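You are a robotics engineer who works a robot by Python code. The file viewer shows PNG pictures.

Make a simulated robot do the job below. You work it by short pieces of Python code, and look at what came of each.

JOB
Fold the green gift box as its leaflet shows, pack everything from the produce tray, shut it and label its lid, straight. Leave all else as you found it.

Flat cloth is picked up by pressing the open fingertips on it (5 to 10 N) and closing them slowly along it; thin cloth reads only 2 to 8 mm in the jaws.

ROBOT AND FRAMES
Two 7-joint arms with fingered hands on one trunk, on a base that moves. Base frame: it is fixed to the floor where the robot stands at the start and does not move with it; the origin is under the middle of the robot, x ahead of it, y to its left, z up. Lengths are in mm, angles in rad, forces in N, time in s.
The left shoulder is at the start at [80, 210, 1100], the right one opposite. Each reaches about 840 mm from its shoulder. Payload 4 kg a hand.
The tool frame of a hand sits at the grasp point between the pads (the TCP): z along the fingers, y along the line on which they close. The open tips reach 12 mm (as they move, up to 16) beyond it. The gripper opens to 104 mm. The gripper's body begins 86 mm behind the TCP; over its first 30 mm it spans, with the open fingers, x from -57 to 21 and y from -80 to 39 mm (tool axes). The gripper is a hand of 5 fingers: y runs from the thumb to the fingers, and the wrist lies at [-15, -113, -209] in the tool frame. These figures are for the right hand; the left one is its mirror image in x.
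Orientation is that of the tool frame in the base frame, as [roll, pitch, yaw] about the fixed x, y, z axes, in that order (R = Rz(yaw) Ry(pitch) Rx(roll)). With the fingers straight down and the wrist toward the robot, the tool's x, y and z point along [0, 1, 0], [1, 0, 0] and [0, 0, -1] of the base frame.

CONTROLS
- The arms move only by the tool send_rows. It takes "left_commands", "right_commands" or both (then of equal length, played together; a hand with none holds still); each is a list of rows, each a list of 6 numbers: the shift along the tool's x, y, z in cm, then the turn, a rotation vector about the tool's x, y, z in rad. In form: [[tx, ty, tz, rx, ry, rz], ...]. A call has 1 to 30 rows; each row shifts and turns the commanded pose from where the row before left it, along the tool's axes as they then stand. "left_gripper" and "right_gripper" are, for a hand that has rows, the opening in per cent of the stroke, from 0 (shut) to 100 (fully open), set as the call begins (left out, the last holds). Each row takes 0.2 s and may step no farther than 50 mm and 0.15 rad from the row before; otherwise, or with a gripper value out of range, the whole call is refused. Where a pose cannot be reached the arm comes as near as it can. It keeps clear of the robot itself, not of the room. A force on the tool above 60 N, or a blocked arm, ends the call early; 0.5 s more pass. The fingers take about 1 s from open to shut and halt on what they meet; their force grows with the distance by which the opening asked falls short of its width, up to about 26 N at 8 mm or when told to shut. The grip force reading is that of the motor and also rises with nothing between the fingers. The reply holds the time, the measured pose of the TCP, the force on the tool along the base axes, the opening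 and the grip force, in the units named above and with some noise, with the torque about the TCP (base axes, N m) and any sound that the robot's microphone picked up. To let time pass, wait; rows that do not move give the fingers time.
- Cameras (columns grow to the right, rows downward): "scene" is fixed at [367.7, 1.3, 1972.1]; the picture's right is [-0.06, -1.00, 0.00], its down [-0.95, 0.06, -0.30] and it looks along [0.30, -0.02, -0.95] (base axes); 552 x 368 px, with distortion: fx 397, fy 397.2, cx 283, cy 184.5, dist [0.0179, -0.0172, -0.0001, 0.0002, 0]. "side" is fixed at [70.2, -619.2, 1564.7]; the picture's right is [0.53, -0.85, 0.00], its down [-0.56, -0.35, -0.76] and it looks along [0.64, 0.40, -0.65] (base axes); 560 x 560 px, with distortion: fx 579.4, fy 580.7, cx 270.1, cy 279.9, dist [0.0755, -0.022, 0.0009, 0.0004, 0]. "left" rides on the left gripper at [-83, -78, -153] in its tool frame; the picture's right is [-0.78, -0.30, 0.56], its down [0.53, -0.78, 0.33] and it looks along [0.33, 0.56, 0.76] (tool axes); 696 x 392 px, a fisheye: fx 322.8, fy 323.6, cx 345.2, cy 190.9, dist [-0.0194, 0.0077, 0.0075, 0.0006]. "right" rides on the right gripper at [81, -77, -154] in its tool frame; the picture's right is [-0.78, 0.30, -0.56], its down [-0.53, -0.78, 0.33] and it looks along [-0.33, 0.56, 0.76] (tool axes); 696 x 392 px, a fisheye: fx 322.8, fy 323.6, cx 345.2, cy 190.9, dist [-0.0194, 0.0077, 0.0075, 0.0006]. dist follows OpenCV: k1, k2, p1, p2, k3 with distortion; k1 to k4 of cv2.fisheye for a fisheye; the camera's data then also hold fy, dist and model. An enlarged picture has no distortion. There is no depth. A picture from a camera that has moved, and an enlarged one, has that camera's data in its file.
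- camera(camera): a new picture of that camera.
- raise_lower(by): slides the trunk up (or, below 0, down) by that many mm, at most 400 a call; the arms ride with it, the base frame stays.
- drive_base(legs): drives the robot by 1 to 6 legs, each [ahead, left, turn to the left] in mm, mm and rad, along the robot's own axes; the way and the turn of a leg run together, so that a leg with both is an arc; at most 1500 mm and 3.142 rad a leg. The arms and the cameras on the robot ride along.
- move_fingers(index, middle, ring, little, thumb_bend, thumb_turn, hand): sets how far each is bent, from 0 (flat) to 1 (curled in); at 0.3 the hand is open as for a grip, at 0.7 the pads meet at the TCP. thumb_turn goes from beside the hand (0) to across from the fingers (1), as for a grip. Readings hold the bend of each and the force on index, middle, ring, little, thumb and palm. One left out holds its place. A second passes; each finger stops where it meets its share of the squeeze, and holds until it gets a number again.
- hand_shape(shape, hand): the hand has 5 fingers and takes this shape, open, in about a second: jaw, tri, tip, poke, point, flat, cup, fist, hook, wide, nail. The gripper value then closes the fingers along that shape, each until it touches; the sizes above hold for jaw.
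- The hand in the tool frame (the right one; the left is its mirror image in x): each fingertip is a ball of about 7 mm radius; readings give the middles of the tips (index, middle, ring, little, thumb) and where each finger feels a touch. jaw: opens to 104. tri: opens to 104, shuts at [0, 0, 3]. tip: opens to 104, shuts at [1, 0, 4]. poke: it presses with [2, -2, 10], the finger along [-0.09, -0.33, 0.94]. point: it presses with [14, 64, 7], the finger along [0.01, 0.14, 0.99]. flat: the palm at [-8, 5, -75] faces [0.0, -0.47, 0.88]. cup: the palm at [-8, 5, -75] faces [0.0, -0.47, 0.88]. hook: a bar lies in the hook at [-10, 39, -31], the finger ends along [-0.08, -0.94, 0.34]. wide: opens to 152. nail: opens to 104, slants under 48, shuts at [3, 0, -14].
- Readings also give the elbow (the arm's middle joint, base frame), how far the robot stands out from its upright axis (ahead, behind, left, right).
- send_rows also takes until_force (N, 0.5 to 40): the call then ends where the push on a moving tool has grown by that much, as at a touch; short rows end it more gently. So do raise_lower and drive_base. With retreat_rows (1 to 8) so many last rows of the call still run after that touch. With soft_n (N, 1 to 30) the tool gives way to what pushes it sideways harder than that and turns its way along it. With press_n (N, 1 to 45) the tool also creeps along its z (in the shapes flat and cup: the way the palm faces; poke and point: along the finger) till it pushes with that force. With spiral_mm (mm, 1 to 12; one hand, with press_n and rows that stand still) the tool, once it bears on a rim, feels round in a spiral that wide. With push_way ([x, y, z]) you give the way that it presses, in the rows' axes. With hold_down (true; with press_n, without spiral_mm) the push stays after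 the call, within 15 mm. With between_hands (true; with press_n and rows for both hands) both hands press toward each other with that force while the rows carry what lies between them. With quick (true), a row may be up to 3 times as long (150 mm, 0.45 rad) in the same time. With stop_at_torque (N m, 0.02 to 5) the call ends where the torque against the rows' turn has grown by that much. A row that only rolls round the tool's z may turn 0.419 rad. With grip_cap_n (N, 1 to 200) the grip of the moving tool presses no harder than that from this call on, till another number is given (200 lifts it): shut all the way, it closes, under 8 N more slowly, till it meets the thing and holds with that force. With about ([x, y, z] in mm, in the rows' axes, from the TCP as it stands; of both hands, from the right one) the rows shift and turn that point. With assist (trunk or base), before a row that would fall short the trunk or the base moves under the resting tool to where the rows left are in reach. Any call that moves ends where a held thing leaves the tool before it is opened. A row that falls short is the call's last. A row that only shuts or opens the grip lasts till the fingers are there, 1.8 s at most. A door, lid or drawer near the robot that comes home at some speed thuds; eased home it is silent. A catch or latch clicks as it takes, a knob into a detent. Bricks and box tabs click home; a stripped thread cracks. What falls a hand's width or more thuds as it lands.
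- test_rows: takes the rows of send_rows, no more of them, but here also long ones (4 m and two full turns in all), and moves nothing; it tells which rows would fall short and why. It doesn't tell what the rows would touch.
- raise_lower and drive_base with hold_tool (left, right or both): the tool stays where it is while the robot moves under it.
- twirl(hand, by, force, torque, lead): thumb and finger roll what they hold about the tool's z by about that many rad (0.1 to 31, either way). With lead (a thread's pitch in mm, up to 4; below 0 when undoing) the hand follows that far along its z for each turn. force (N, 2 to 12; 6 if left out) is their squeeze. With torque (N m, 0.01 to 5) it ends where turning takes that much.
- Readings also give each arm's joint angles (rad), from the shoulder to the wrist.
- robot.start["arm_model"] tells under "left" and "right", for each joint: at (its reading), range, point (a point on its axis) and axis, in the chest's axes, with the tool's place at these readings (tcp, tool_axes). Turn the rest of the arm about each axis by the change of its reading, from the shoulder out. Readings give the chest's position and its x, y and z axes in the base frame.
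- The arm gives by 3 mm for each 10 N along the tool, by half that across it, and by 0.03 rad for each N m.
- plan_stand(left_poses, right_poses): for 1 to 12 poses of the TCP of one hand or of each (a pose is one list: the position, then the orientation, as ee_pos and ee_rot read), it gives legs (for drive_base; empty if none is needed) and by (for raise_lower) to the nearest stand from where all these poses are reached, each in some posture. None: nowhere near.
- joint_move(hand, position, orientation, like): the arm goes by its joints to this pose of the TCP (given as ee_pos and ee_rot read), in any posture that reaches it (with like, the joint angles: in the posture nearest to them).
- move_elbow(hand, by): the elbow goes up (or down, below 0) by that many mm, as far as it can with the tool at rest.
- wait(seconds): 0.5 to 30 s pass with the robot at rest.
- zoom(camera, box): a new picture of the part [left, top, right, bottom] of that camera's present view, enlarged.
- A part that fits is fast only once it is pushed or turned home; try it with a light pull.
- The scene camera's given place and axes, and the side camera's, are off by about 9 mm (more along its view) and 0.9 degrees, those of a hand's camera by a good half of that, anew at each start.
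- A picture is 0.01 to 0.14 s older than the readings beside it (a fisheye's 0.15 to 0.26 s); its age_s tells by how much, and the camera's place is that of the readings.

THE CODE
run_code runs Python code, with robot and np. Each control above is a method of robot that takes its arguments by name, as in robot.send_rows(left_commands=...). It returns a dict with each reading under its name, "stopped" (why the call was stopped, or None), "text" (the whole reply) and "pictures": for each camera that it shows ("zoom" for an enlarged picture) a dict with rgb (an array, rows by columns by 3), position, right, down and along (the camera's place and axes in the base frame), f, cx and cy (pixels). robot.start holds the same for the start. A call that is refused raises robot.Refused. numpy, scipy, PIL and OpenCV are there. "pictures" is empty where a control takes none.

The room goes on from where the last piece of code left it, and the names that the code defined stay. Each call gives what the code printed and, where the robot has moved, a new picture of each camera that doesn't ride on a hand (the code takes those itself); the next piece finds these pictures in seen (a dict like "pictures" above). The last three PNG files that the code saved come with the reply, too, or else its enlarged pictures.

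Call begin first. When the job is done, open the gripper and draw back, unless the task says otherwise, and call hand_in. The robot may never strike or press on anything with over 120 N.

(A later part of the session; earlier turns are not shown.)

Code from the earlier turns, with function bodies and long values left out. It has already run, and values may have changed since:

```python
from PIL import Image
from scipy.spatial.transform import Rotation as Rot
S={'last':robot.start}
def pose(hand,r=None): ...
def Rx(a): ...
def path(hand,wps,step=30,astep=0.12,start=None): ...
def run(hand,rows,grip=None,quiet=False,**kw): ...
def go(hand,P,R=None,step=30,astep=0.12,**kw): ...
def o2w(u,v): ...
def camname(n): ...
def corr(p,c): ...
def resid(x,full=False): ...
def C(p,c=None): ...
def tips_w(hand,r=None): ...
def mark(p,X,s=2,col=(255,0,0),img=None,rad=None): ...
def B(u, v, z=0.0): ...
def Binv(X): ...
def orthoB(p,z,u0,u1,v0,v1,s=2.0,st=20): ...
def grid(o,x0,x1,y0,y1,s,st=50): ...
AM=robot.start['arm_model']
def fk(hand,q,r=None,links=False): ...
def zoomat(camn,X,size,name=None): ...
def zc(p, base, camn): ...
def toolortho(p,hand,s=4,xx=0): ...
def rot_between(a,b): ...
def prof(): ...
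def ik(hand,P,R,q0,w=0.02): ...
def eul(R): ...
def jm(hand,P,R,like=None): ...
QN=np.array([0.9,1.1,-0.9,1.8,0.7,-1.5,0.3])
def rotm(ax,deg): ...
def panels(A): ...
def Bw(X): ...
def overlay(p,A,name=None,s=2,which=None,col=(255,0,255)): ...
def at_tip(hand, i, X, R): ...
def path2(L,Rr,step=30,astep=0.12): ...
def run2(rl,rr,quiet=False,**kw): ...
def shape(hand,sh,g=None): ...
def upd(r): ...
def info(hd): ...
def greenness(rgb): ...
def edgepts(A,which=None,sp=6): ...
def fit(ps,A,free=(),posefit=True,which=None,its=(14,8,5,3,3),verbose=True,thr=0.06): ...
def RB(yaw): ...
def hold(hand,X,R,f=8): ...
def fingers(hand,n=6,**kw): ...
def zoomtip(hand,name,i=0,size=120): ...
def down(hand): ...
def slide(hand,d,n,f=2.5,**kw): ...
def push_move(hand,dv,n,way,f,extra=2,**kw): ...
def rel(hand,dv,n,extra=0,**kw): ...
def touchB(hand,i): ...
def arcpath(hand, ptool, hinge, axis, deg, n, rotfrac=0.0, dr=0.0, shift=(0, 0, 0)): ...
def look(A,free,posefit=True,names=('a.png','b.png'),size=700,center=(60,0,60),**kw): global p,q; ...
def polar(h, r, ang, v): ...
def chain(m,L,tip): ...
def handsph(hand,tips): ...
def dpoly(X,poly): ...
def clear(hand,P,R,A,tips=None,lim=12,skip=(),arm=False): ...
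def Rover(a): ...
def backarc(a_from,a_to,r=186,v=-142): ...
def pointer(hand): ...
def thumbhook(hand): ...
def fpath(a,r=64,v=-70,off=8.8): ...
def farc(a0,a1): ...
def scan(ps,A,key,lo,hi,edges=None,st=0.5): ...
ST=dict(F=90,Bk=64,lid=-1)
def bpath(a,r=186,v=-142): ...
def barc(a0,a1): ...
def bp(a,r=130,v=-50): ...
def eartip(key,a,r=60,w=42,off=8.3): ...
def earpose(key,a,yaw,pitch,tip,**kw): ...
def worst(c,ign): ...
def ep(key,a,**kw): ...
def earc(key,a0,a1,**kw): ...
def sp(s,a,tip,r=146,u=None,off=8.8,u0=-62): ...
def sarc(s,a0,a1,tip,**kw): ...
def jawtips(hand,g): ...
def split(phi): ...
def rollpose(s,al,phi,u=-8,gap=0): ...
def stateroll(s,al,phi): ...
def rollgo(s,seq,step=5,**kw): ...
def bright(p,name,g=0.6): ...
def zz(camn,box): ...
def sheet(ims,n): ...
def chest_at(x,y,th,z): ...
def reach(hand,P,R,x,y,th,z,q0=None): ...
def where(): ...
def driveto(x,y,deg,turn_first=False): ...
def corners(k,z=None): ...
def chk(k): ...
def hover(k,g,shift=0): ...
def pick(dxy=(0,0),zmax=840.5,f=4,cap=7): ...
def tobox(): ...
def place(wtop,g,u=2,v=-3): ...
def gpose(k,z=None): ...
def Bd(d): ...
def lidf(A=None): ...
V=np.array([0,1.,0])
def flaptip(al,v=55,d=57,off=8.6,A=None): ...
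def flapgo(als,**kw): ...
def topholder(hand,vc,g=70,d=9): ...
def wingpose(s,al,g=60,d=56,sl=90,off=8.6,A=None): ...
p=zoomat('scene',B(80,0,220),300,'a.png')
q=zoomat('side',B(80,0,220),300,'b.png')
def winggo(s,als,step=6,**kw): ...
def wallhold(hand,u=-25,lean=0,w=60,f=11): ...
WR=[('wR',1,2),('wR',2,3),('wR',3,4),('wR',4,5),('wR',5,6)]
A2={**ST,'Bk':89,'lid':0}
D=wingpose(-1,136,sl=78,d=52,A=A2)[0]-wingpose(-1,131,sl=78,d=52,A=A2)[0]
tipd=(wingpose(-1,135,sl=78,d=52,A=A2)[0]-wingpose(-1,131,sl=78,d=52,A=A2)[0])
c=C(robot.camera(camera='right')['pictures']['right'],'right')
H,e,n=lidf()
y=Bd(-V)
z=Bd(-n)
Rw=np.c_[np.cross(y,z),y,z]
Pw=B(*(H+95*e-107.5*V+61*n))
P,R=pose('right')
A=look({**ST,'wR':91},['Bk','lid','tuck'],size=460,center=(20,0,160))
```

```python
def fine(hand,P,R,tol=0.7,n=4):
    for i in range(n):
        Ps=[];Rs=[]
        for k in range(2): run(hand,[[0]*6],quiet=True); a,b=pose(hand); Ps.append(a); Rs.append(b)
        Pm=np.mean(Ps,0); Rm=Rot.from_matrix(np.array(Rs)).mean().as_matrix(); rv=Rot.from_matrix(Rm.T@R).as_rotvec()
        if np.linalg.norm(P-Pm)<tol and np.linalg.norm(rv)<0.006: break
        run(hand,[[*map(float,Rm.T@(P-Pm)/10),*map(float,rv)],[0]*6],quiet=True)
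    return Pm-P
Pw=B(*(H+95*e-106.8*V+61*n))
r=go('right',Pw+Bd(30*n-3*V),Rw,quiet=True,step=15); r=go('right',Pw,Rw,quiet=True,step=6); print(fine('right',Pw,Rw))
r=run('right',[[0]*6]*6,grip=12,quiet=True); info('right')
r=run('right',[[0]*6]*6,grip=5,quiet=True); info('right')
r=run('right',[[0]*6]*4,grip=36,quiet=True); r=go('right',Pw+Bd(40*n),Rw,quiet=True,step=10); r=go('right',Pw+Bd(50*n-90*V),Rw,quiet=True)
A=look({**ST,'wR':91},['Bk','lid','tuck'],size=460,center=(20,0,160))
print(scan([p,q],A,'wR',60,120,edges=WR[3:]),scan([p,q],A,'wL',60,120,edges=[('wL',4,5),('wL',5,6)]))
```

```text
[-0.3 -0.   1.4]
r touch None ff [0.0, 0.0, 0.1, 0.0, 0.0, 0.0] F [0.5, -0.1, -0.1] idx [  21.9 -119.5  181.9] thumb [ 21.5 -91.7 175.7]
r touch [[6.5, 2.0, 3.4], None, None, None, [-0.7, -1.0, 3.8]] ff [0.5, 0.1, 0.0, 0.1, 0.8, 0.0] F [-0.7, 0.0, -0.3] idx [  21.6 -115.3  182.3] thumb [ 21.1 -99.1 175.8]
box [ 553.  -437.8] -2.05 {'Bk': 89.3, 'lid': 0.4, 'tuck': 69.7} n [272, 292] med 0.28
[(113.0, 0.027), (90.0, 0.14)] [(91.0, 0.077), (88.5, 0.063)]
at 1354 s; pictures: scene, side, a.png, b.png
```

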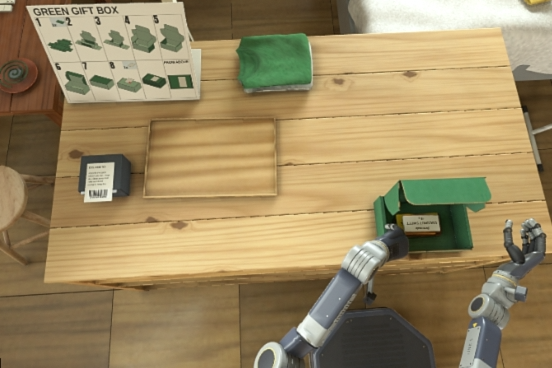

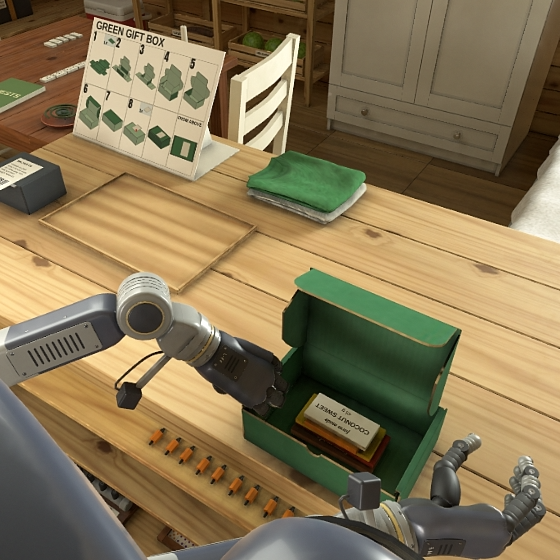

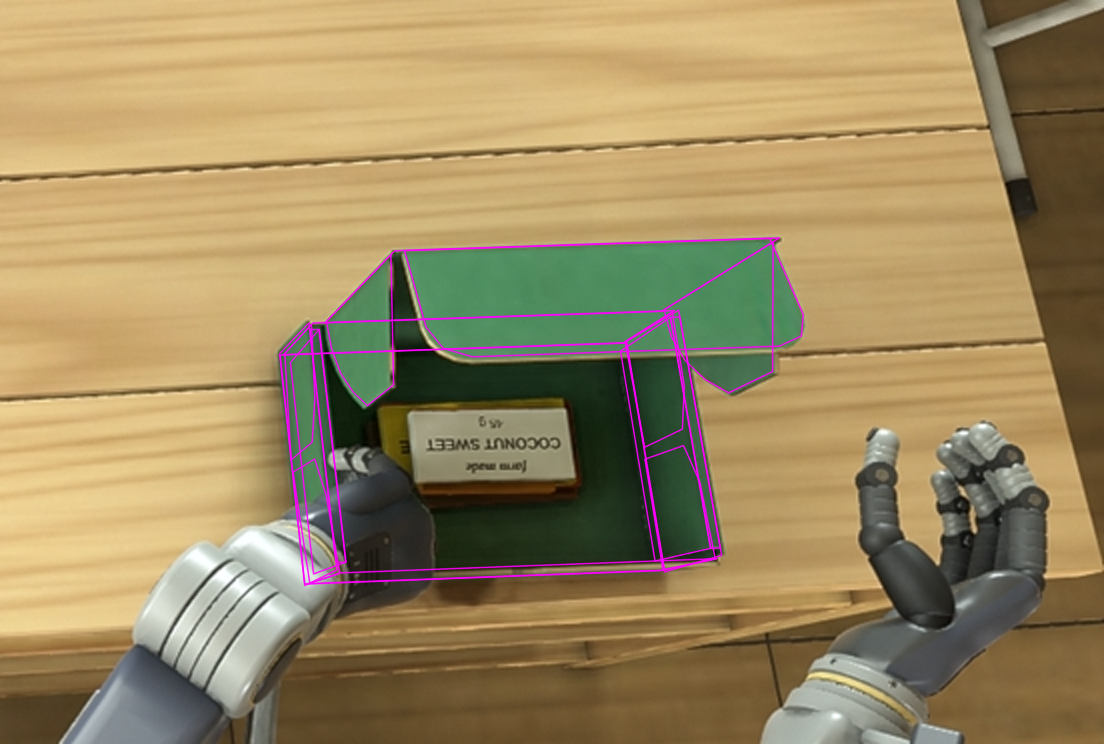

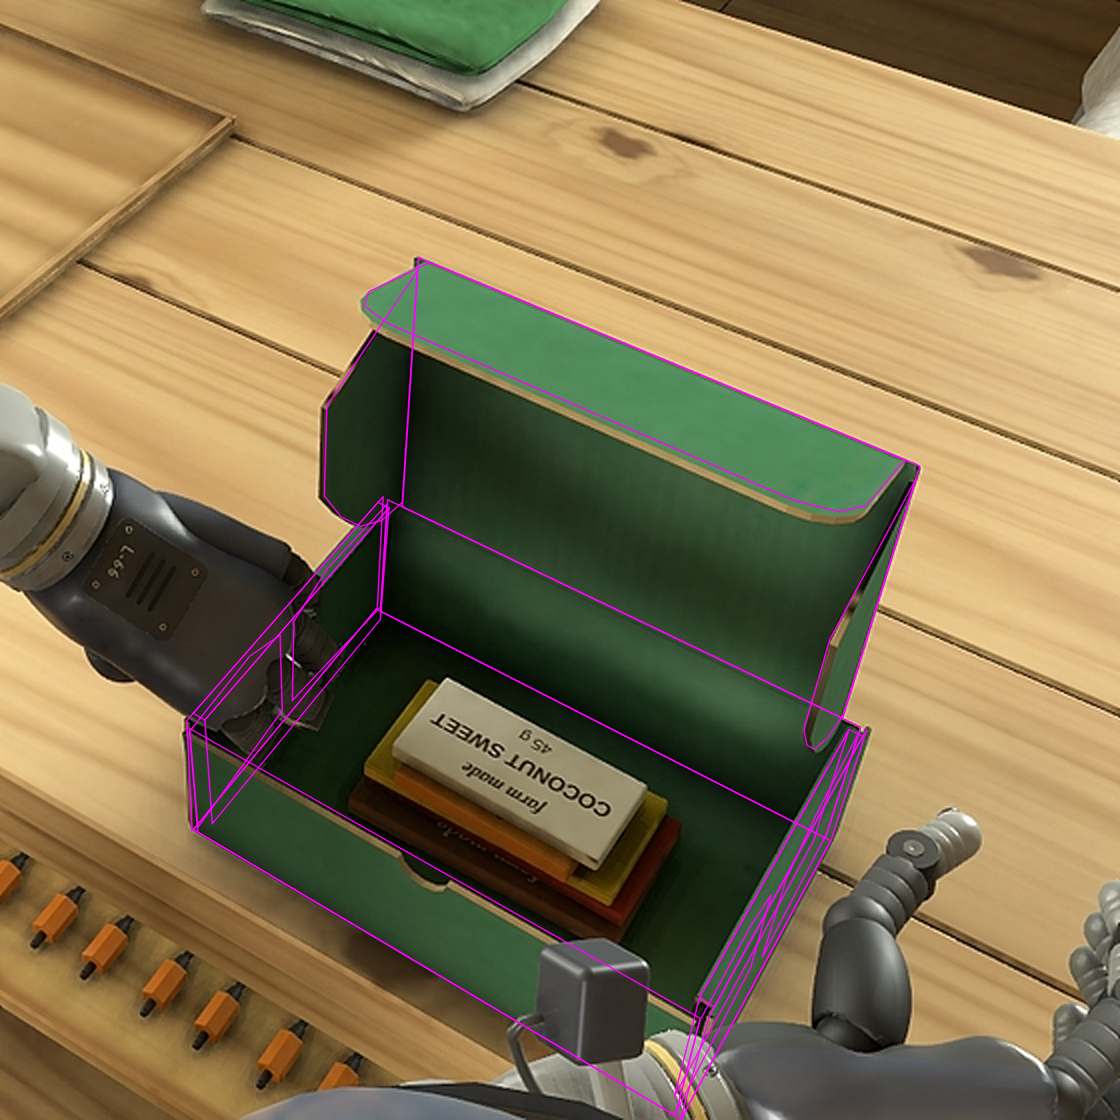

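```python
ST['wR']=90
r=rel('left',[0,0,4],2,extra=1); r=run('left',[[0]*6]*4,grip=28,quiet=True); info('left')
P,R=pose('left'); r=go('left',P+[0,0,65],R,step=10,quiet=True); r=go('left',B(-30,250,190),RB(-86),quiet=True,grip=70)
P,R=pose('right'); r=go('right',P+[0,-30,120],RB(20),quiet=True,grip=100)
driveto(35,-400,-15)
A=look(ST,['Bk','lid','tuck'],size=460,center=(20,0,160)); ST.update({k:float(A[k]) for k in ('Bk','lid','tuck')})
print(scan([p,q],A,'F',75,100))
HB=[77.5,80.]
def l2w(th,s,nn,v=0,Hh=None):
    t=np.radians(th); h=Hh or HB; return np.array([h[0]-s*np.cos(t)-nn*np.sin(t),v,h[1]+s*np.sin(t)-nn*np.cos(t)])
def ft(F,T):
    y=F-T; sep=np.linalg.norm(y); y=Bd(y/sep); x=Bd(V); R=np.c_[x,y,np.cross(x,y)]
    return B(*((F+T)/2))-R@np.array([0,0,3.5]),R,(sep-14.6)/1.04
def poseA(th,gam,sep=118.6,s=122,off=8.6):
    g=np.radians(gam); return ft(l2w(th,s,-off),l2w(th,s+sep*np.sin(g),-off+sep*np.cos(g)))
def poseB(th,al,d=45,sep=64,off=9.5):
    a=np.radians(al); T=(149+d*np.cos(a)+off*np.sin(a),d*np.sin(a)-off*np.cos(a)); s=T[0]-np.sqrt(sep**2-(T[1]+8.6)**2)
    return ft(l2w(th,s,-8.6),l2w(th,*T))
SA=[(90,15),(75,28),(60,42),(45,48)]; SB=[(38,66),(34,80),(33,95),(33,107),(27,107),(22,107)]
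for th,gm in SA:
    P,R,g=poseA(th,gm); print(th,Binv(P).round(0),clear('right',P,R,{**ST,'Bk':89.3,'lid':90.7-th},tips=jawtips('right',g),lim=8))
for th,al in SB:
    P,R,g=poseB(th,al); print(th,al,Binv(P).round(0),round(g),clear('right',P,R,{**ST,'Bk':89.3,'lid':90.7-th,'tuck':al},tips=jawtips('right',g),lim=8))
P0,R0_,_=poseA(90,15,off=22)
print(robot.test_rows(right_commands=path('right',[(P0+[0,-60,80],R0_),(P0+[0,0,80],R0_)]+[poseA(*x)[:2] for x in SA]+[poseB(*x)[:2] for x in SB],200,1))['text'].split('\n')[0])
Pb=B(90,20,58); Rb=RB(-86)
print(clear('left',Pb,Rb,{**ST,'Bk':89.3,'lid':50},tips=jawtips('left',70),lim=12,arm=True))
print(robot.test_rows(left_commands=path('left',[(B(110,230,100),Rb),(B(110,20,70),Rb),(Pb,Rb)],200,1))['text'].split('\n')[0])
```

```text
l touch None ff [0.1, 0.0, 0.1, 0.1, 0.0, 0.0] F [0.2, 0.2, 0.1] idx [-49.1  90.5  51.9] thumb [-44.6 135.9  54.9]
base (36.4, -398.4, -0.263) None out [525.0, 270.0, 506.0, 329.0]
box [ 553. -438.] -2.05 {'Bk': 90.8, 'lid': -6.1, 'tuck': 68.0} n [218, 319] med 0.3
[(86.0, 0.031), (85.5, 0.137)]
90 [ 30.   0. 221.] {'index2-lid': 3, 'index3-lid': 0, 'middle3-lid': 0, 'ring2-lid': 7, 'ring3-lid': 2, 'little2-lid': 5, 'little3-lid': 2, 'index2-tuck': 3, 'index3-tuck': 7, 'ring2-tuck': 7, 'little2-tuck': 5, 'little3-tuck': 2}
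75 [ -3.  -0. 217.] {'index2-lid': 7, 'index3-lid': 0, 'middle3-lid': 0, 'ring3-lid': 3}
60 [-33.  -0. 206.] {'index3-lid': 0, 'middle3-lid': 0, 'ring3-lid': 3}
45 [-62.   0. 179.] {'index3-lid': 0, 'middle3-lid': 0, 'ring3-lid': 4}
38 66 [-53.  -0. 167.] 47 {'index3-lid': 0, 'middle3-lid': 0, 'ring3-lid': 4, 'thumb3-tuck': 2}
34 80 [-55.   0. 151.] 47 {'index3-lid': 0, 'middle3-lid': 0, 'ring3-lid': 3, 'thumb3-tuck': 2}
33 95 [-49.  -0. 143.] 48 {'index3-lid': 0, 'middle3-lid': 0, 'ring3-lid': 3, 'thumb3-tuck': 2}
33 107 [-42.  -0. 137.] 48 {'index3-lid': 0, 'middle3-lid': 0, 'ring3-lid': 3, 'thumb3-tuck': 1}
27 107 [-47.  -0. 125.] 48 {'index3-lid': 0, 'middle3-lid': 0, 'ring3-lid': 3, 'thumb3-tuck': 1}
22 107 [-50.   0. 114.] 47 {'thumb3-F': 6, 'index3-lid': 0, 'middle3-lid': 0, 'ring3-lid': 3, 'thumb3-tuck': 1}
right hand would fall short: row 2, 3, 4, 5, 6, 7 (row 2: joint 1, 2 at its end (1 is at the shoulder); short by 9.0 mm and 0.07 rad; another posture of the arm reaches the last pose; with assist the robot looks for a place from which the rows are in reach)
{'index1-Bk': 8, 'index2-Bk': -1, 'index3-Bk': 0, 'thumb2-Bk': -8, 'thumb3-Bk': -8, 'index1-lid': 7, 'index2-lid': -1, 'index3-lid': 4, 'thumb1-lid': 10, 'thumb2-lid': -8, 'thumb3-lid': -3}
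every row is in reach
at 1368 s; pictures: scene, side, a.png, b.png
```

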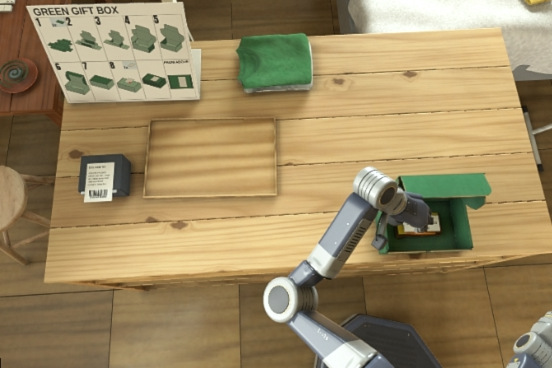

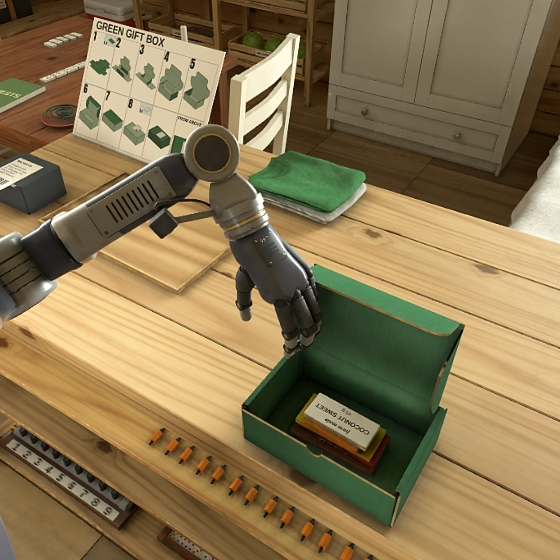

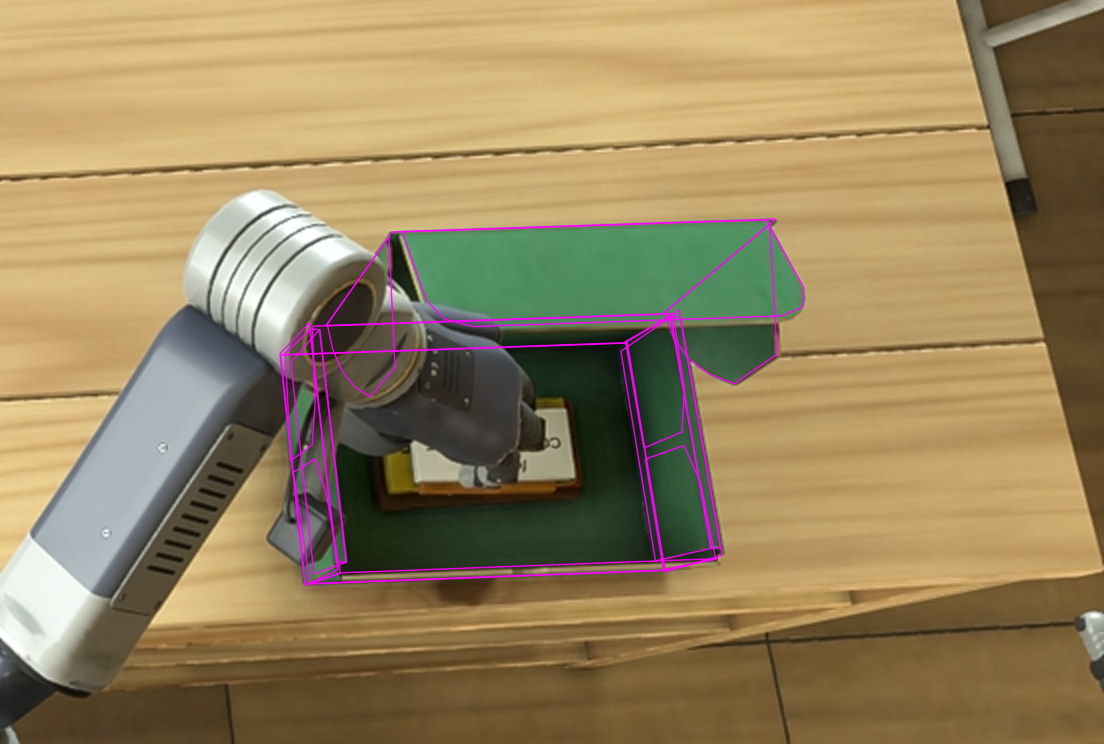

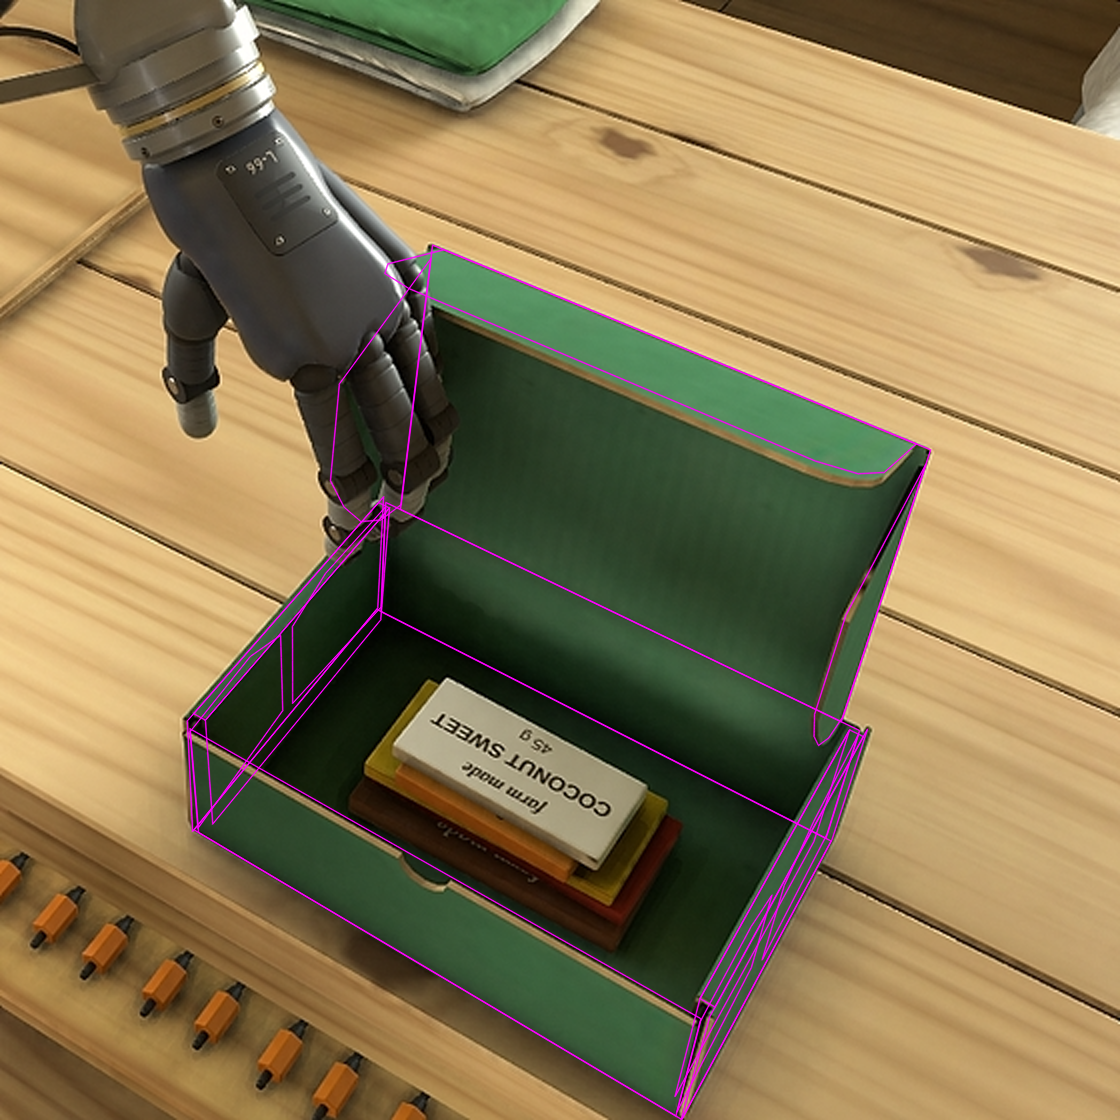

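```python
info('left'); P,R=pose('left'); print(Binv(P))
r=go('left',P+Bd([-30,0,0]),R,step=10,quiet=True); r=go('left',B(-40,250,190),RB(-86),quiet=True)
A=look({**ST,'lid':-3,'tuck':70},['Bk','lid','tuck'],size=460,center=(20,0,160)); ST.update({k:float(A[k]) for k in ('Bk','lid','tuck')})
print(scan([p,q],A,'wR',60,120,edges=WR[3:]),scan([p,q],A,'wL',60,120,edges=[('wL',4,5),('wL',5,6)]))
r=S['last']; print(pose('right'),r['right_joint angles'],r['right_elbow'],AM['right']['range'],QN)
q0=np.array([0.7,0.9,-1.2,1.3,1.2,-1.2,0.])
for P,R in [(P0+[0,0,80],R0_)]+[poseA(*x)[:2] for x in SA]+[poseB(*x)[:2] for x in SB]:
    qq,e,ea=ik('right',P,R,q0); pts=fk('right',qq,links=True)[2]; q0=qq; print(qq.round(2),round(e,1),'elb',pts[3].round(0),'wr',pts[5].round(0))
```

```text
l touch [None, None, None, [53.8, 23.4, -67.6], None] ff [0.0, 0.1, 0.0, 0.6, 0.0, 0.0] F [-0.5, 0.1, 1.1] idx [-40.8  68.  187.6] thumb [-17.7 151.7 188.3]
[-25.9 108.5 191.3]
box [ 553.1 -437.6] -2.17 {'Bk': 89.6, 'lid': -0.4, 'tuck': 67.8} n [318, 355] med 0.35
[(113.5, 0.026), (90.0, 0.141)] [(91.5, 0.091), (88.5, 0.085)]
(array([ 394. , -755.1, 1006. ]), array([[ 0.1, -0.2,  1. ],
       [ 0.1, -1. , -0.2],
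       [ 1. ,  0.1, -0.1]])) [1.299, -0.983, -0.724, 2.044, 2.491, -0.293, -1.634] [37.3, -365.1, 1072.7] [[-1.8675, 1.8675], [-1.15192, 2.16421], [-2.56563, 2.56563], [0.03491, 2.56563], [-2.86234, 2.86234], [-2.00713, 2.00713], [-3.00197, 3.00197]] [ 0.9  1.1 -0.9  1.8  0.7 -1.5  0.3]
[-0.2  1.6 -1.2  0.9  1.1 -1.7  0.8] 0.0 elb [ 354. -662. 1243.] wr [ 540. -453. 1352.]
[-0.1  1.5 -1.2  1.1  1.  -1.6  0.8] 0.0 elb [ 349. -682. 1195.] wr [ 527. -452. 1272.]
[-0.   1.4 -1.2  1.3  1.  -1.6  1. ] 0.0 elb [ 343. -701. 1185.] wr [ 486. -450. 1266.]
[ 0.   1.4 -1.3  1.4  1.  -1.6  1.1] 0.0 elb [ 337. -715. 1173.] wr [ 452. -449. 1254.]
[ 0.1  1.3 -1.4  1.7  0.8 -1.6  1.2] 0.0 elb [ 324. -733. 1150.] wr [ 389. -446. 1214.]
[ 0.1  1.3 -1.5  1.8  0.5 -1.5  1.4] 0.0 elb [ 317. -740. 1139.] wr [ 359. -445. 1179.]
[ 0.1  1.2 -1.7  1.9  0.2 -1.5  1.5] 0.0 elb [ 310. -744. 1124.] wr [ 322. -444. 1132.]
[ 0.1  1.2 -1.8  1.8  0.1 -1.5  1.6] 0.0 elb [ 307. -744. 1117.] wr [ 312. -443. 1104.]
[ 0.1  1.2 -1.8  1.8  0.1 -1.5  1.6] 0.0 elb [ 307. -744. 1116.] wr [ 319. -444. 1098.]
[ 0.1  1.1 -1.9  1.8 -0.1 -1.5  1.7] 0.0 elb [ 303. -741. 1105.] wr [ 300. -443. 1065.]
[ 0.1  1.1 -2.   1.8 -0.3 -1.5  1.8] 0.0 elb [ 300. -737. 1096.] wr [ 287. -442. 1035.]
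at 1371 s; pictures: scene, side, a.png, b.png
```

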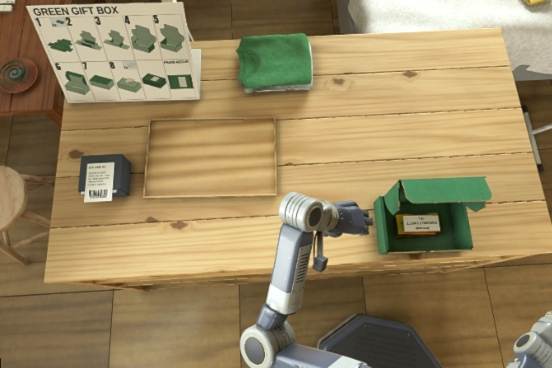

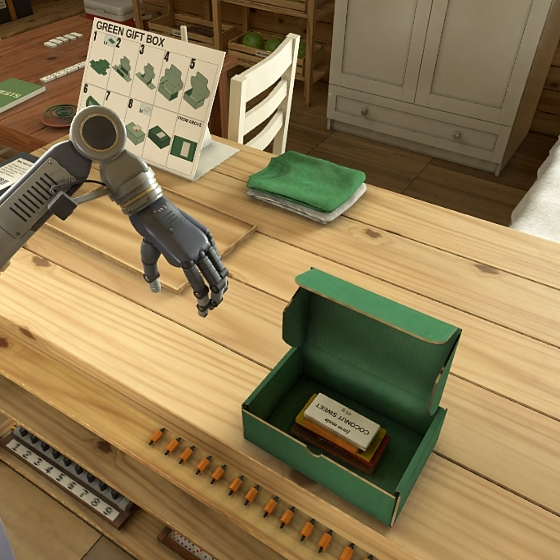

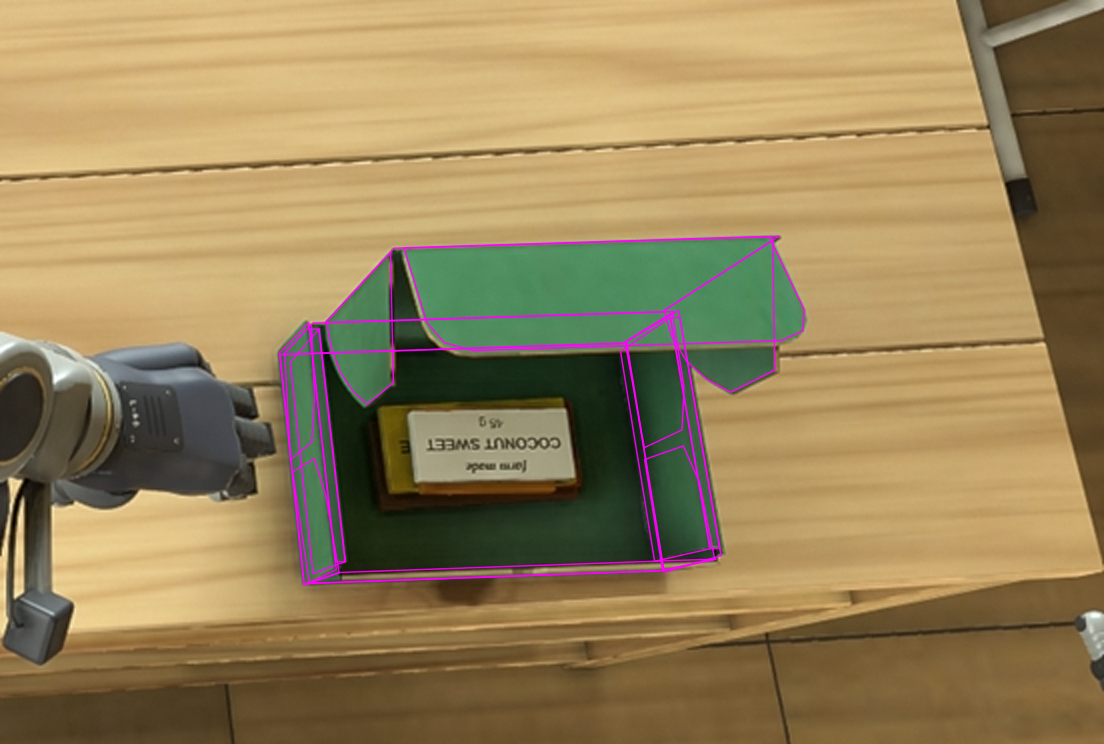

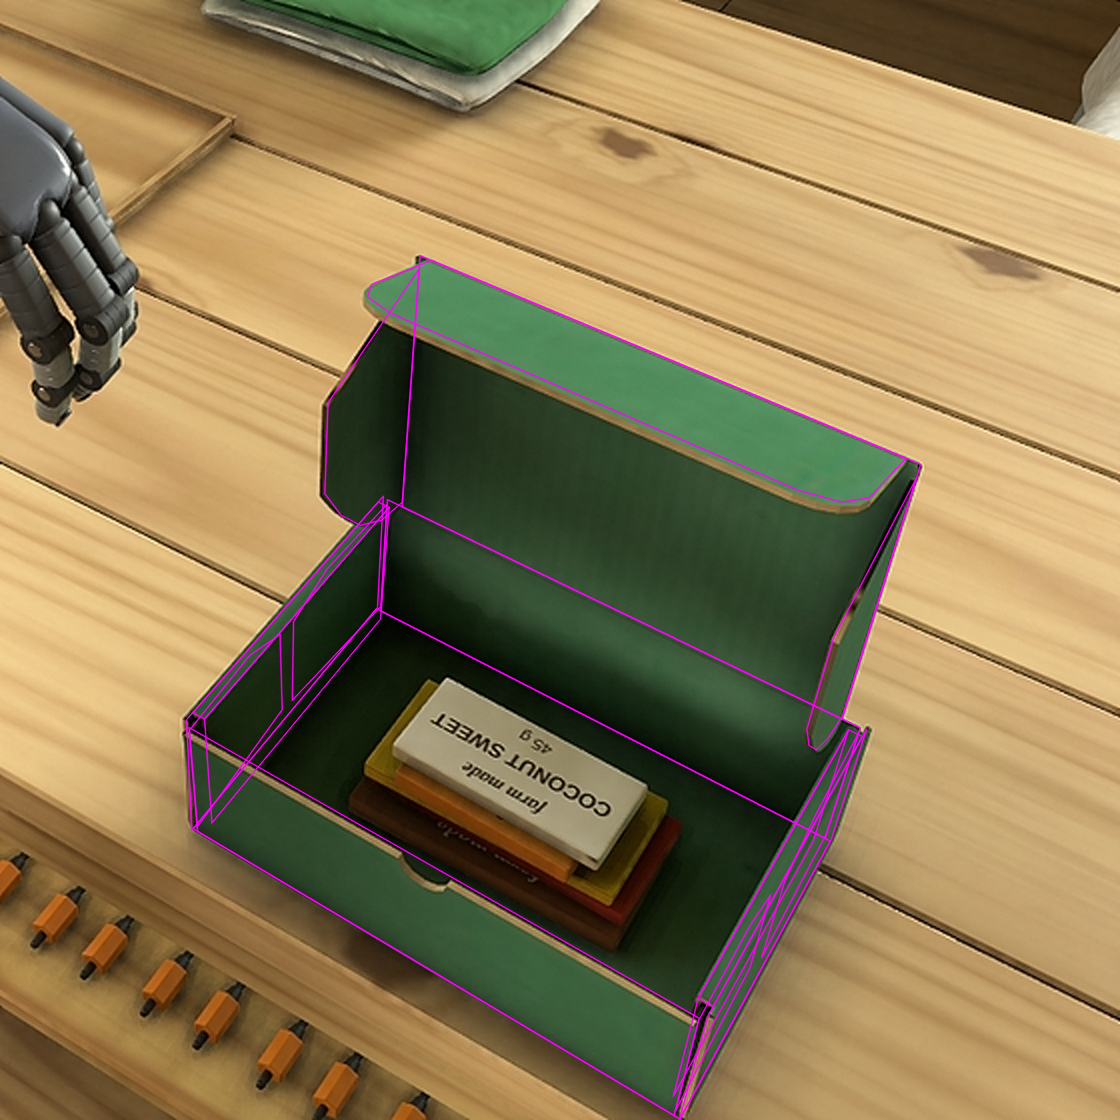

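```python
P,R=pose('right'); r=go('right',np.array([350,-810,1080.]),R,quiet=True); print(r['stopped'],pose('right')[0])
Pj=np.array([400,-780,1160.]); qq,e,ea=ik('right',Pj,RB(0),np.array([0.5,1.2,-1.2,1.8,1.0,-1.6,0.5])); print(qq.round(2),e,ea)
r=jm('right',Pj,RB(0),like=qq)
print(robot.test_rows(right_commands=path('right',[(P0+[0,-150,80],R0_),(P0+[0,0,80],R0_)]+[poseA(*x)[:2] for x in SA]+[poseB(*x)[:2] for x in SB],200,1))['text'].split('\n')[0])
```

```text
None [ 364.9 -787.6 1052.4]
[ 1.   1.3 -0.7  1.9  1.3 -1.8  0.3] 0.01280279177193907 4.24975308331838e-05
Traceback (most recent call last):
  File "code150", line 3, in <module>
    r=jm('right',Pj,RB(0),like=qq)
  File "code21", line 13, in jm
    r=upd(robot.joint_move(**a)); show(r,(hand,)); print('  q',r[hand+'_joint angles'],'elbow',r[hand+'_elbow']); return r
          ~~~~~~~~~~~~~~~~^^^^^
Refused: it found no way there; nothing moved
at 1373 s; pictures: scene, side
```

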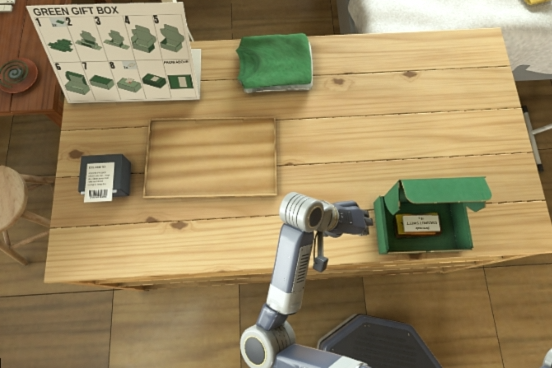

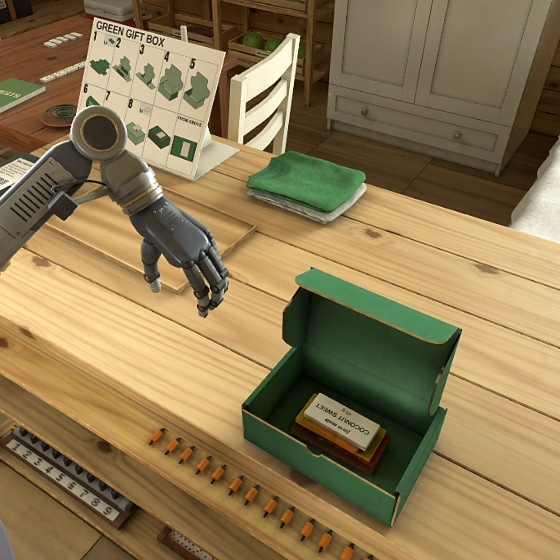

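```python
r=S['last']; print(r['right_joint angles'],r['right_elbow'],r['chest position'])
P,R=pose('right'); rows=path('right',[(np.array([560,-800,1060.]),R)]); print(robot.test_rows(right_commands=rows)['text'].split('\n')[0])
r=run('right',rows,quiet=True); print(r['stopped'],pose('right')[0],r['right_joint angles'],r['right_elbow'])
P,R=pose('right')
for q0 in ([0.5,1.0,-1.0,1.5,1.5,-1.0,-1.0],[0.3,0.3,-0.5,1.5,2.0,-0.5,-1.5]):
    qq,e,ea=ik('right',P,R,np.array(q0)); print(qq.round(2),round(e,1),fk('right',qq,links=True)[2][3].round(0))
```

```text
[1.293, -0.956, -0.691, 2.241, 1.712, -0.188, -0.801] [38.7, -367.0, 1066.2] [37.0, -395.6, 1225.8]
right hand would fall short: row 7 (row 7: joint 1 at its end (1 is at the shoulder); short by 19.0 mm and 0.0 rad; another posture of the arm reaches the last pose; with assist the robot looks for a place from which the rows are in reach)
None [ 544.3 -799.2 1054.9] [1.857, -0.703, -1.55, 1.742, 1.41, 0.244, -0.654] [138.6, -447.9, 996.7]
[ 0.4  0.2 -0.7  1.7  2.   1.  -0.5] 0.0 [  90. -658.  930.]
[ 0.1  0.2 -0.4  1.7  1.9  0.9 -0.5] 0.0 [  91. -639.  928.]
at 1374 s; pictures: scene, side
```

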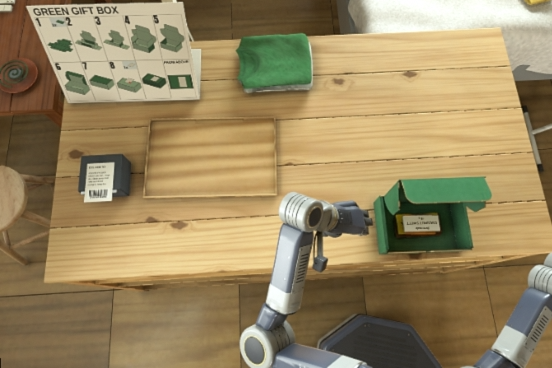

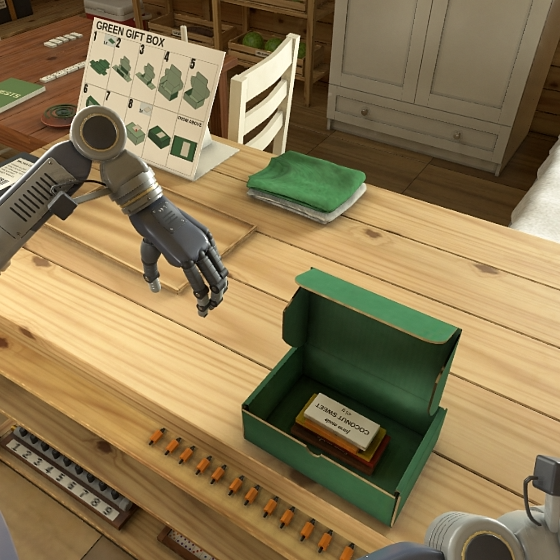

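```python
qa=np.array(S['last']['right_joint angles']); P,R=pose('right')
qb,e,ea=ik('right',P,R,np.array([0.6,0.6,-0.8,1.7,2.2,0.8,-0.8]),w=0.05); qb,e,ea=ik('right',P,R,qb); print(qb.round(2),e)
for t in np.linspace(0,1,6):
    Pq,Rq,pts,_=fk('right',qa+(qb-qa)*t,links=True); print(Pq.round(0),pts[3].round(0))
r=upd(robot.move_elbow(hand='right',by=-100)); print(r['stopped'],r['right_elbow'],r['right_joint angles'],r['right_ee_pos'])
```

```text
[ 0.5  0.2 -0.8  1.7  2.   1.  -0.5] 3.595323150524642e-05
[ 543. -796. 1056.] [ 142. -441.  997.]
[ 517. -776.  988.] [  81. -468.  965.]
[ 497. -783.  956.] [  41. -517.  942.]
[ 495. -799.  961.] [  29. -577.  929.]
[ 513. -810.  998.] [  47. -633.  926.]
[ 544. -799. 1055.] [  91. -673.  932.]
None [137.3, -450.3, 992.4] [1.855, -0.675, -1.571, 1.74, 1.442, 0.271, -0.663] [544.4, -799.2, 1054.5]
at 1375 s; pictures: scene, side
```

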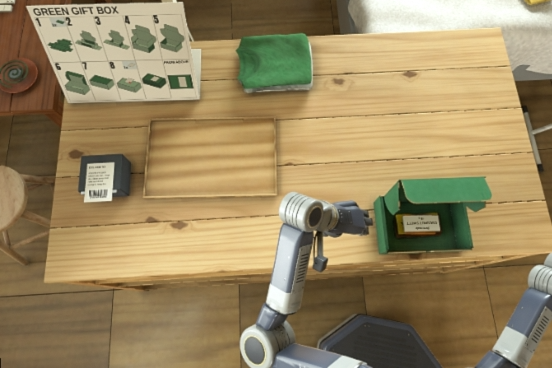

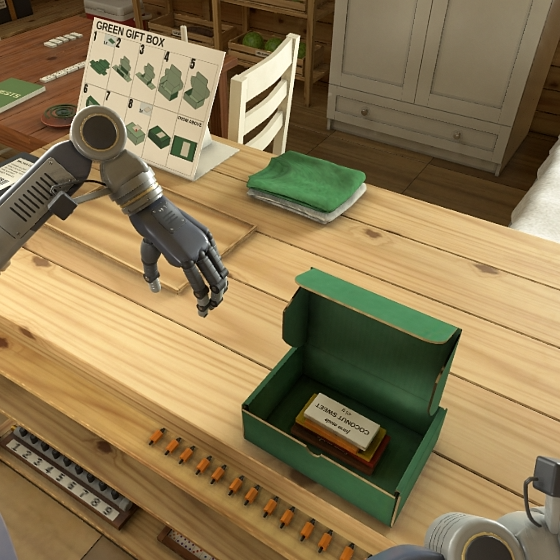

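```python
qa=np.array(S['last']['right_joint angles']); Pa=fk('right',qa)[0]
rng=np.random.default_rng(0); best=[]
for i in range(3000):
    qb=np.array([rng.uniform(0.2,1.4),rng.uniform(0.3,1.2),rng.uniform(-1.6,-0.3),rng.uniform(1.4,2.3),rng.uniform(0.6,2.2),rng.uniform(-1.5,0.6),rng.uniform(-1.2,0.6)])
    Pb_=fk('right',qb)[0]
    if Pb_[1]>-720 or Pb_[1]<-950 or Pb_[0]<350 or Pb_[2]<1000: continue
    X=np.array([fk('right',qa+(qb-qa)*t)[0] for t in np.linspace(0,1,7)])
    dev=np.linalg.norm(np.cross(X-Pa,(Pb_-Pa)/np.linalg.norm(Pb_-Pa)),axis=1).max(); sink=min(Pa[2],Pb_[2])-X[:,2].min()
    if sink<35 and dev<150 and X[:,1].max()<-700: best.append((sink+0.2*dev-30*qb[1],qb,Pb_,dev,sink))
best.sort(key=lambda x:x[0]); print(len(best))
for b in best[:6]: print(b[1].round(2),b[2].round(0),round(b[3]),round(b[4]))
for b in best[:6]:
    try: Pq,Rq=fk('right',b[1]); jm('right',Pq,Rq,like=b[1]); break
    except robot.Refused as ex: print(ex)
```

```text
257
[ 1.3  1.2 -0.8  2.1  1.2 -1.2 -0.5] [ 439. -797. 1244.] 44 2
[ 1.2  1.  -1.   2.1  1.4 -1.3 -1.1] [ 450. -728. 1120.] 26 2
[ 1.4  0.9 -1.2  2.1  0.9 -0.9 -0.4] [ 471. -756. 1100.] 27 0
[ 1.   1.1 -0.8  2.   0.9 -1.3  0.5] [ 495. -722. 1177.] 55 2
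[ 1.4  1.1 -1.3  2.3  0.8 -1.3 -1.1] [ 410. -823. 1105.] 62 0
[ 1.4  0.8 -1.   2.2  0.9 -1.1  0.3] [ 444. -782. 1123.] 24 0
it found no way there; nothing moved
it found no way there; nothing moved
it found no way there; nothing moved
it found no way there; nothing moved
it found no way there; nothing moved
it found no way there; nothing moved
at 1375 s; pictures: scene, side
```

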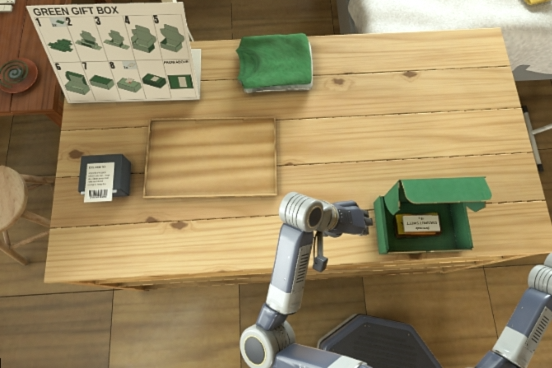

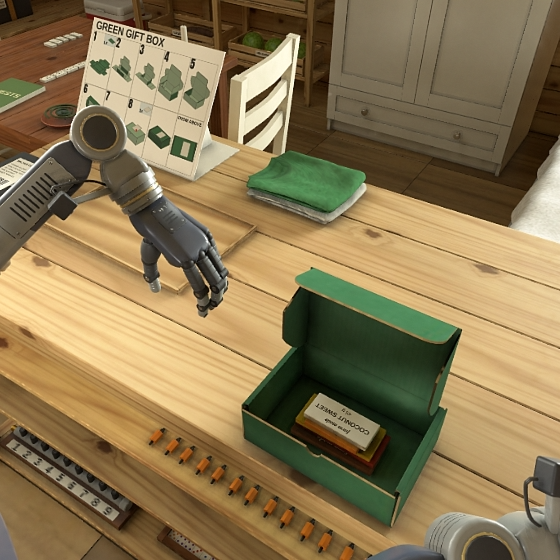

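```python
qb=best[2][1]
wps_=[fk('right',qa+(qb-qa)*t) for t in np.linspace(0.1,1,10)]
print([w[0].round(0) for w in wps_]); print([fk('right',qa+(qb-qa)*t,links=True)[2][3].round(0) for t in np.linspace(0.1,1,10)])
rows=path('right',wps_); print(len(rows),robot.test_rows(right_commands=rows[:30])['text'].split('\n')[0])
r=run('right',path('right',wps_[:3]),quiet=True); print(r['stopped'],r['right_ee_pos'],r['right_joint angles'],r['right_elbow'])
for b in [best[2],best[1],best[5]]:
    try: Pq,Rq=fk('right',b[1]); jm('right',Pq,Rq,like=b[1]); break
    except robot.Refused as ex: print(ex)
```

```text
[array([ 535., -795., 1064.]), array([ 530., -789., 1073.]), array([ 525., -779., 1080.]), array([ 520., -767., 1084.]), array([ 514., -755., 1085.]), array([ 507., -746., 1085.]), array([ 499., -741., 1083.]), array([ 489., -742., 1084.]), array([ 480., -747., 1089.]), array([ 471., -756., 1100.])]
[array([ 111., -478.,  965.]), array([  86., -513.,  945.]), array([  63., -554.,  932.]), array([  44., -597.,  927.]), array([  29., -643.,  928.]), array([  19., -689.,  937.]), array([  14., -734.,  953.]), array([  13., -776.,  975.]), array([  17., -815., 1004.]), array([  25., -849., 1038.])]
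26 every row is in reach
None [524.9, -776.9, 1080.6] [1.691, -0.246, -1.44, 1.876, 1.227, -0.112, -0.574] [67.8, -543.4, 935.3]
r pos [468.6, -756.3, 1099.2] rot [2.588, 0.559, 1.861] F [0.2, 0.5, -1.2] w 103.6 ff [0.0, 0.0, 0.0, 0.0, 0.0, 0.0]
  q [1.449, 1.274, -1.489, 2.161, 0.822, -0.628, -0.035] elbow [-2.5, -905.6, 1138.6]
at 1382 s; pictures: scene, side
```

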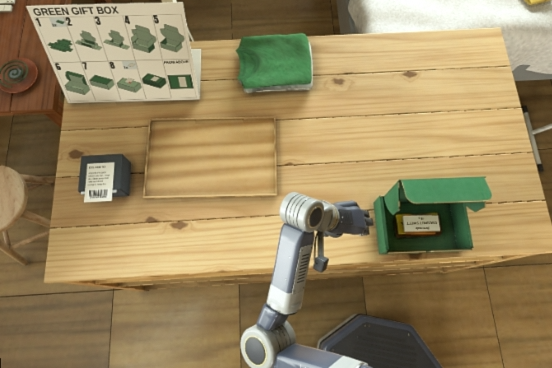

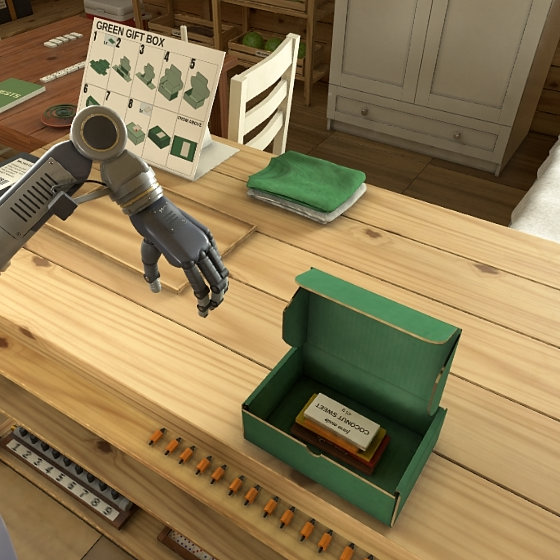

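```python
P0,R0_,_=poseA(89,20,off=22)
w1=[(np.array([520,-720,1150.]),RB(0)),(P0+[0,0,85],R0_)]
print(robot.test_rows(right_commands=path('right',w1+[(P0,R0_)]+[poseA(*x)[:2] for x in SA]+[poseB(*x)[:2] for x in SB],200,1))['text'].split('\n')[0])
r=run('right',path('right',w1),quiet=True,grip=100); print(r['stopped'],pose('right')[0]-(P0+[0,0,85]),r['right_joint angles'])
print([clear('right',P0+[0,0,h],R0_,ST,lim=10) for h in (60,30,0)])
r=go('right',P0,R0_,step=12,quiet=True); info('right')
```

```text
every row is in reach
None [ 0.5 -0.9  3.8] [-0.204, 1.792, -1.386, 0.754, 1.375, -1.62, 0.723]
[{}, {'index3-lid': 9, 'index3-tuck': 9}, {'index3-lid': 9}]
r touch None ff [0.1, 0.1, 0.1, 0.0, 0.0, 0.0] F [-1.2, -0.3, -0.1] idx [ 96.5   6.3 201.7] thumb [-14.4   1.1 241.7]
at 1389 s; pictures: scene, side
```

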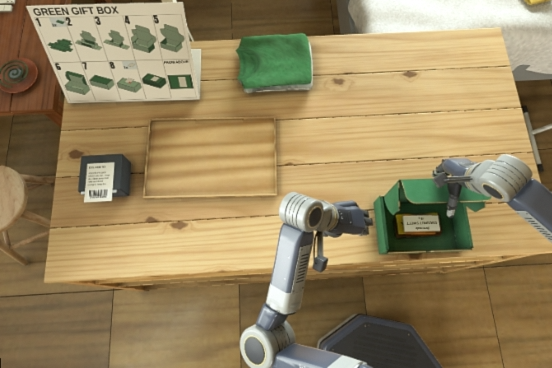

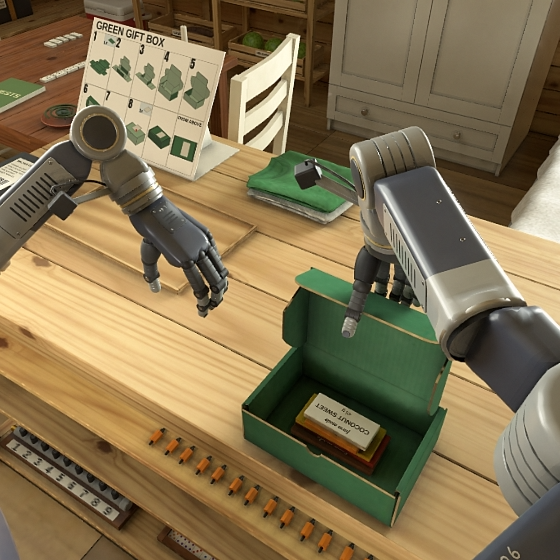

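```python
def lidgo(seq,**kw):
    for th,gm,s in seq:
        P,R,g=poseA(th,gm,s=s,**kw); r=go('right',P,R,step=6,astep=0.05,quiet=True); print(th,end=' '); info('right')
        if r['stopped'] or np.linalg.norm(r['right_wrist_force'])>6: print('stop',r['stopped']); break
lidgo([(85,22,128),(76,28,126),(68,35,124),(60,42,122)])
A=look({**ST,'lid':30},['Bk','lid','tuck'],size=420,center=(10,0,120))
c=C(robot.camera(camera='left')['pictures']['left'],'left'); Image.fromarray(c['rgb']).resize((1392,784),Image.LANCZOS).save('c.png')
```

```text
85 r touch [[6.9, 45.8, -10.9], None, None, None, None] ff [0.5, 0.0, 0.1, 0.0, 0.1, 0.0] F [0.0, -0.2, -0.8] idx [ 75.8   6.3 208.7] thumb [-37.6   0.9 245.2]
76 r touch [[4.7, 52.6, 4.6], [-10.8, 53.7, 7.5], None, None, None] ff [0.6, 0.6, 0.0, 0.1, 0.1, 0.0] F [1.0, 0.2, -0.7] idx [ 54.6   5.  205.9] thumb [-60.8  -0.  234.6]
68 r touch [[6.6, 47.2, 7.6], None, None, None, None] ff [2.0, 0.1, 0.0, 0.0, 0.0, 0.0] F [1.6, 0.2, 1.7] idx [ 31.9   7.  199.2] thumb [-77.2   1.  227.8]
60 r touch [[5.6, 45.9, 7.6], None, None, None, None] ff [2.0, 0.1, 0.1, 0.0, 0.0, 0.0] F [1.4, -0.1, 1.9] idx [ 16.1   5.9 189.5] thumb [-91.6  -0.4 215. ]
box [ 536.5 -437.7] -0.89 {'Bk': 90.4, 'lid': 24.0, 'tuck': 67.7} n [205, 270] med 0.97
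at 1394 s; pictures: scene, side, a.png, b.png, c.png
```

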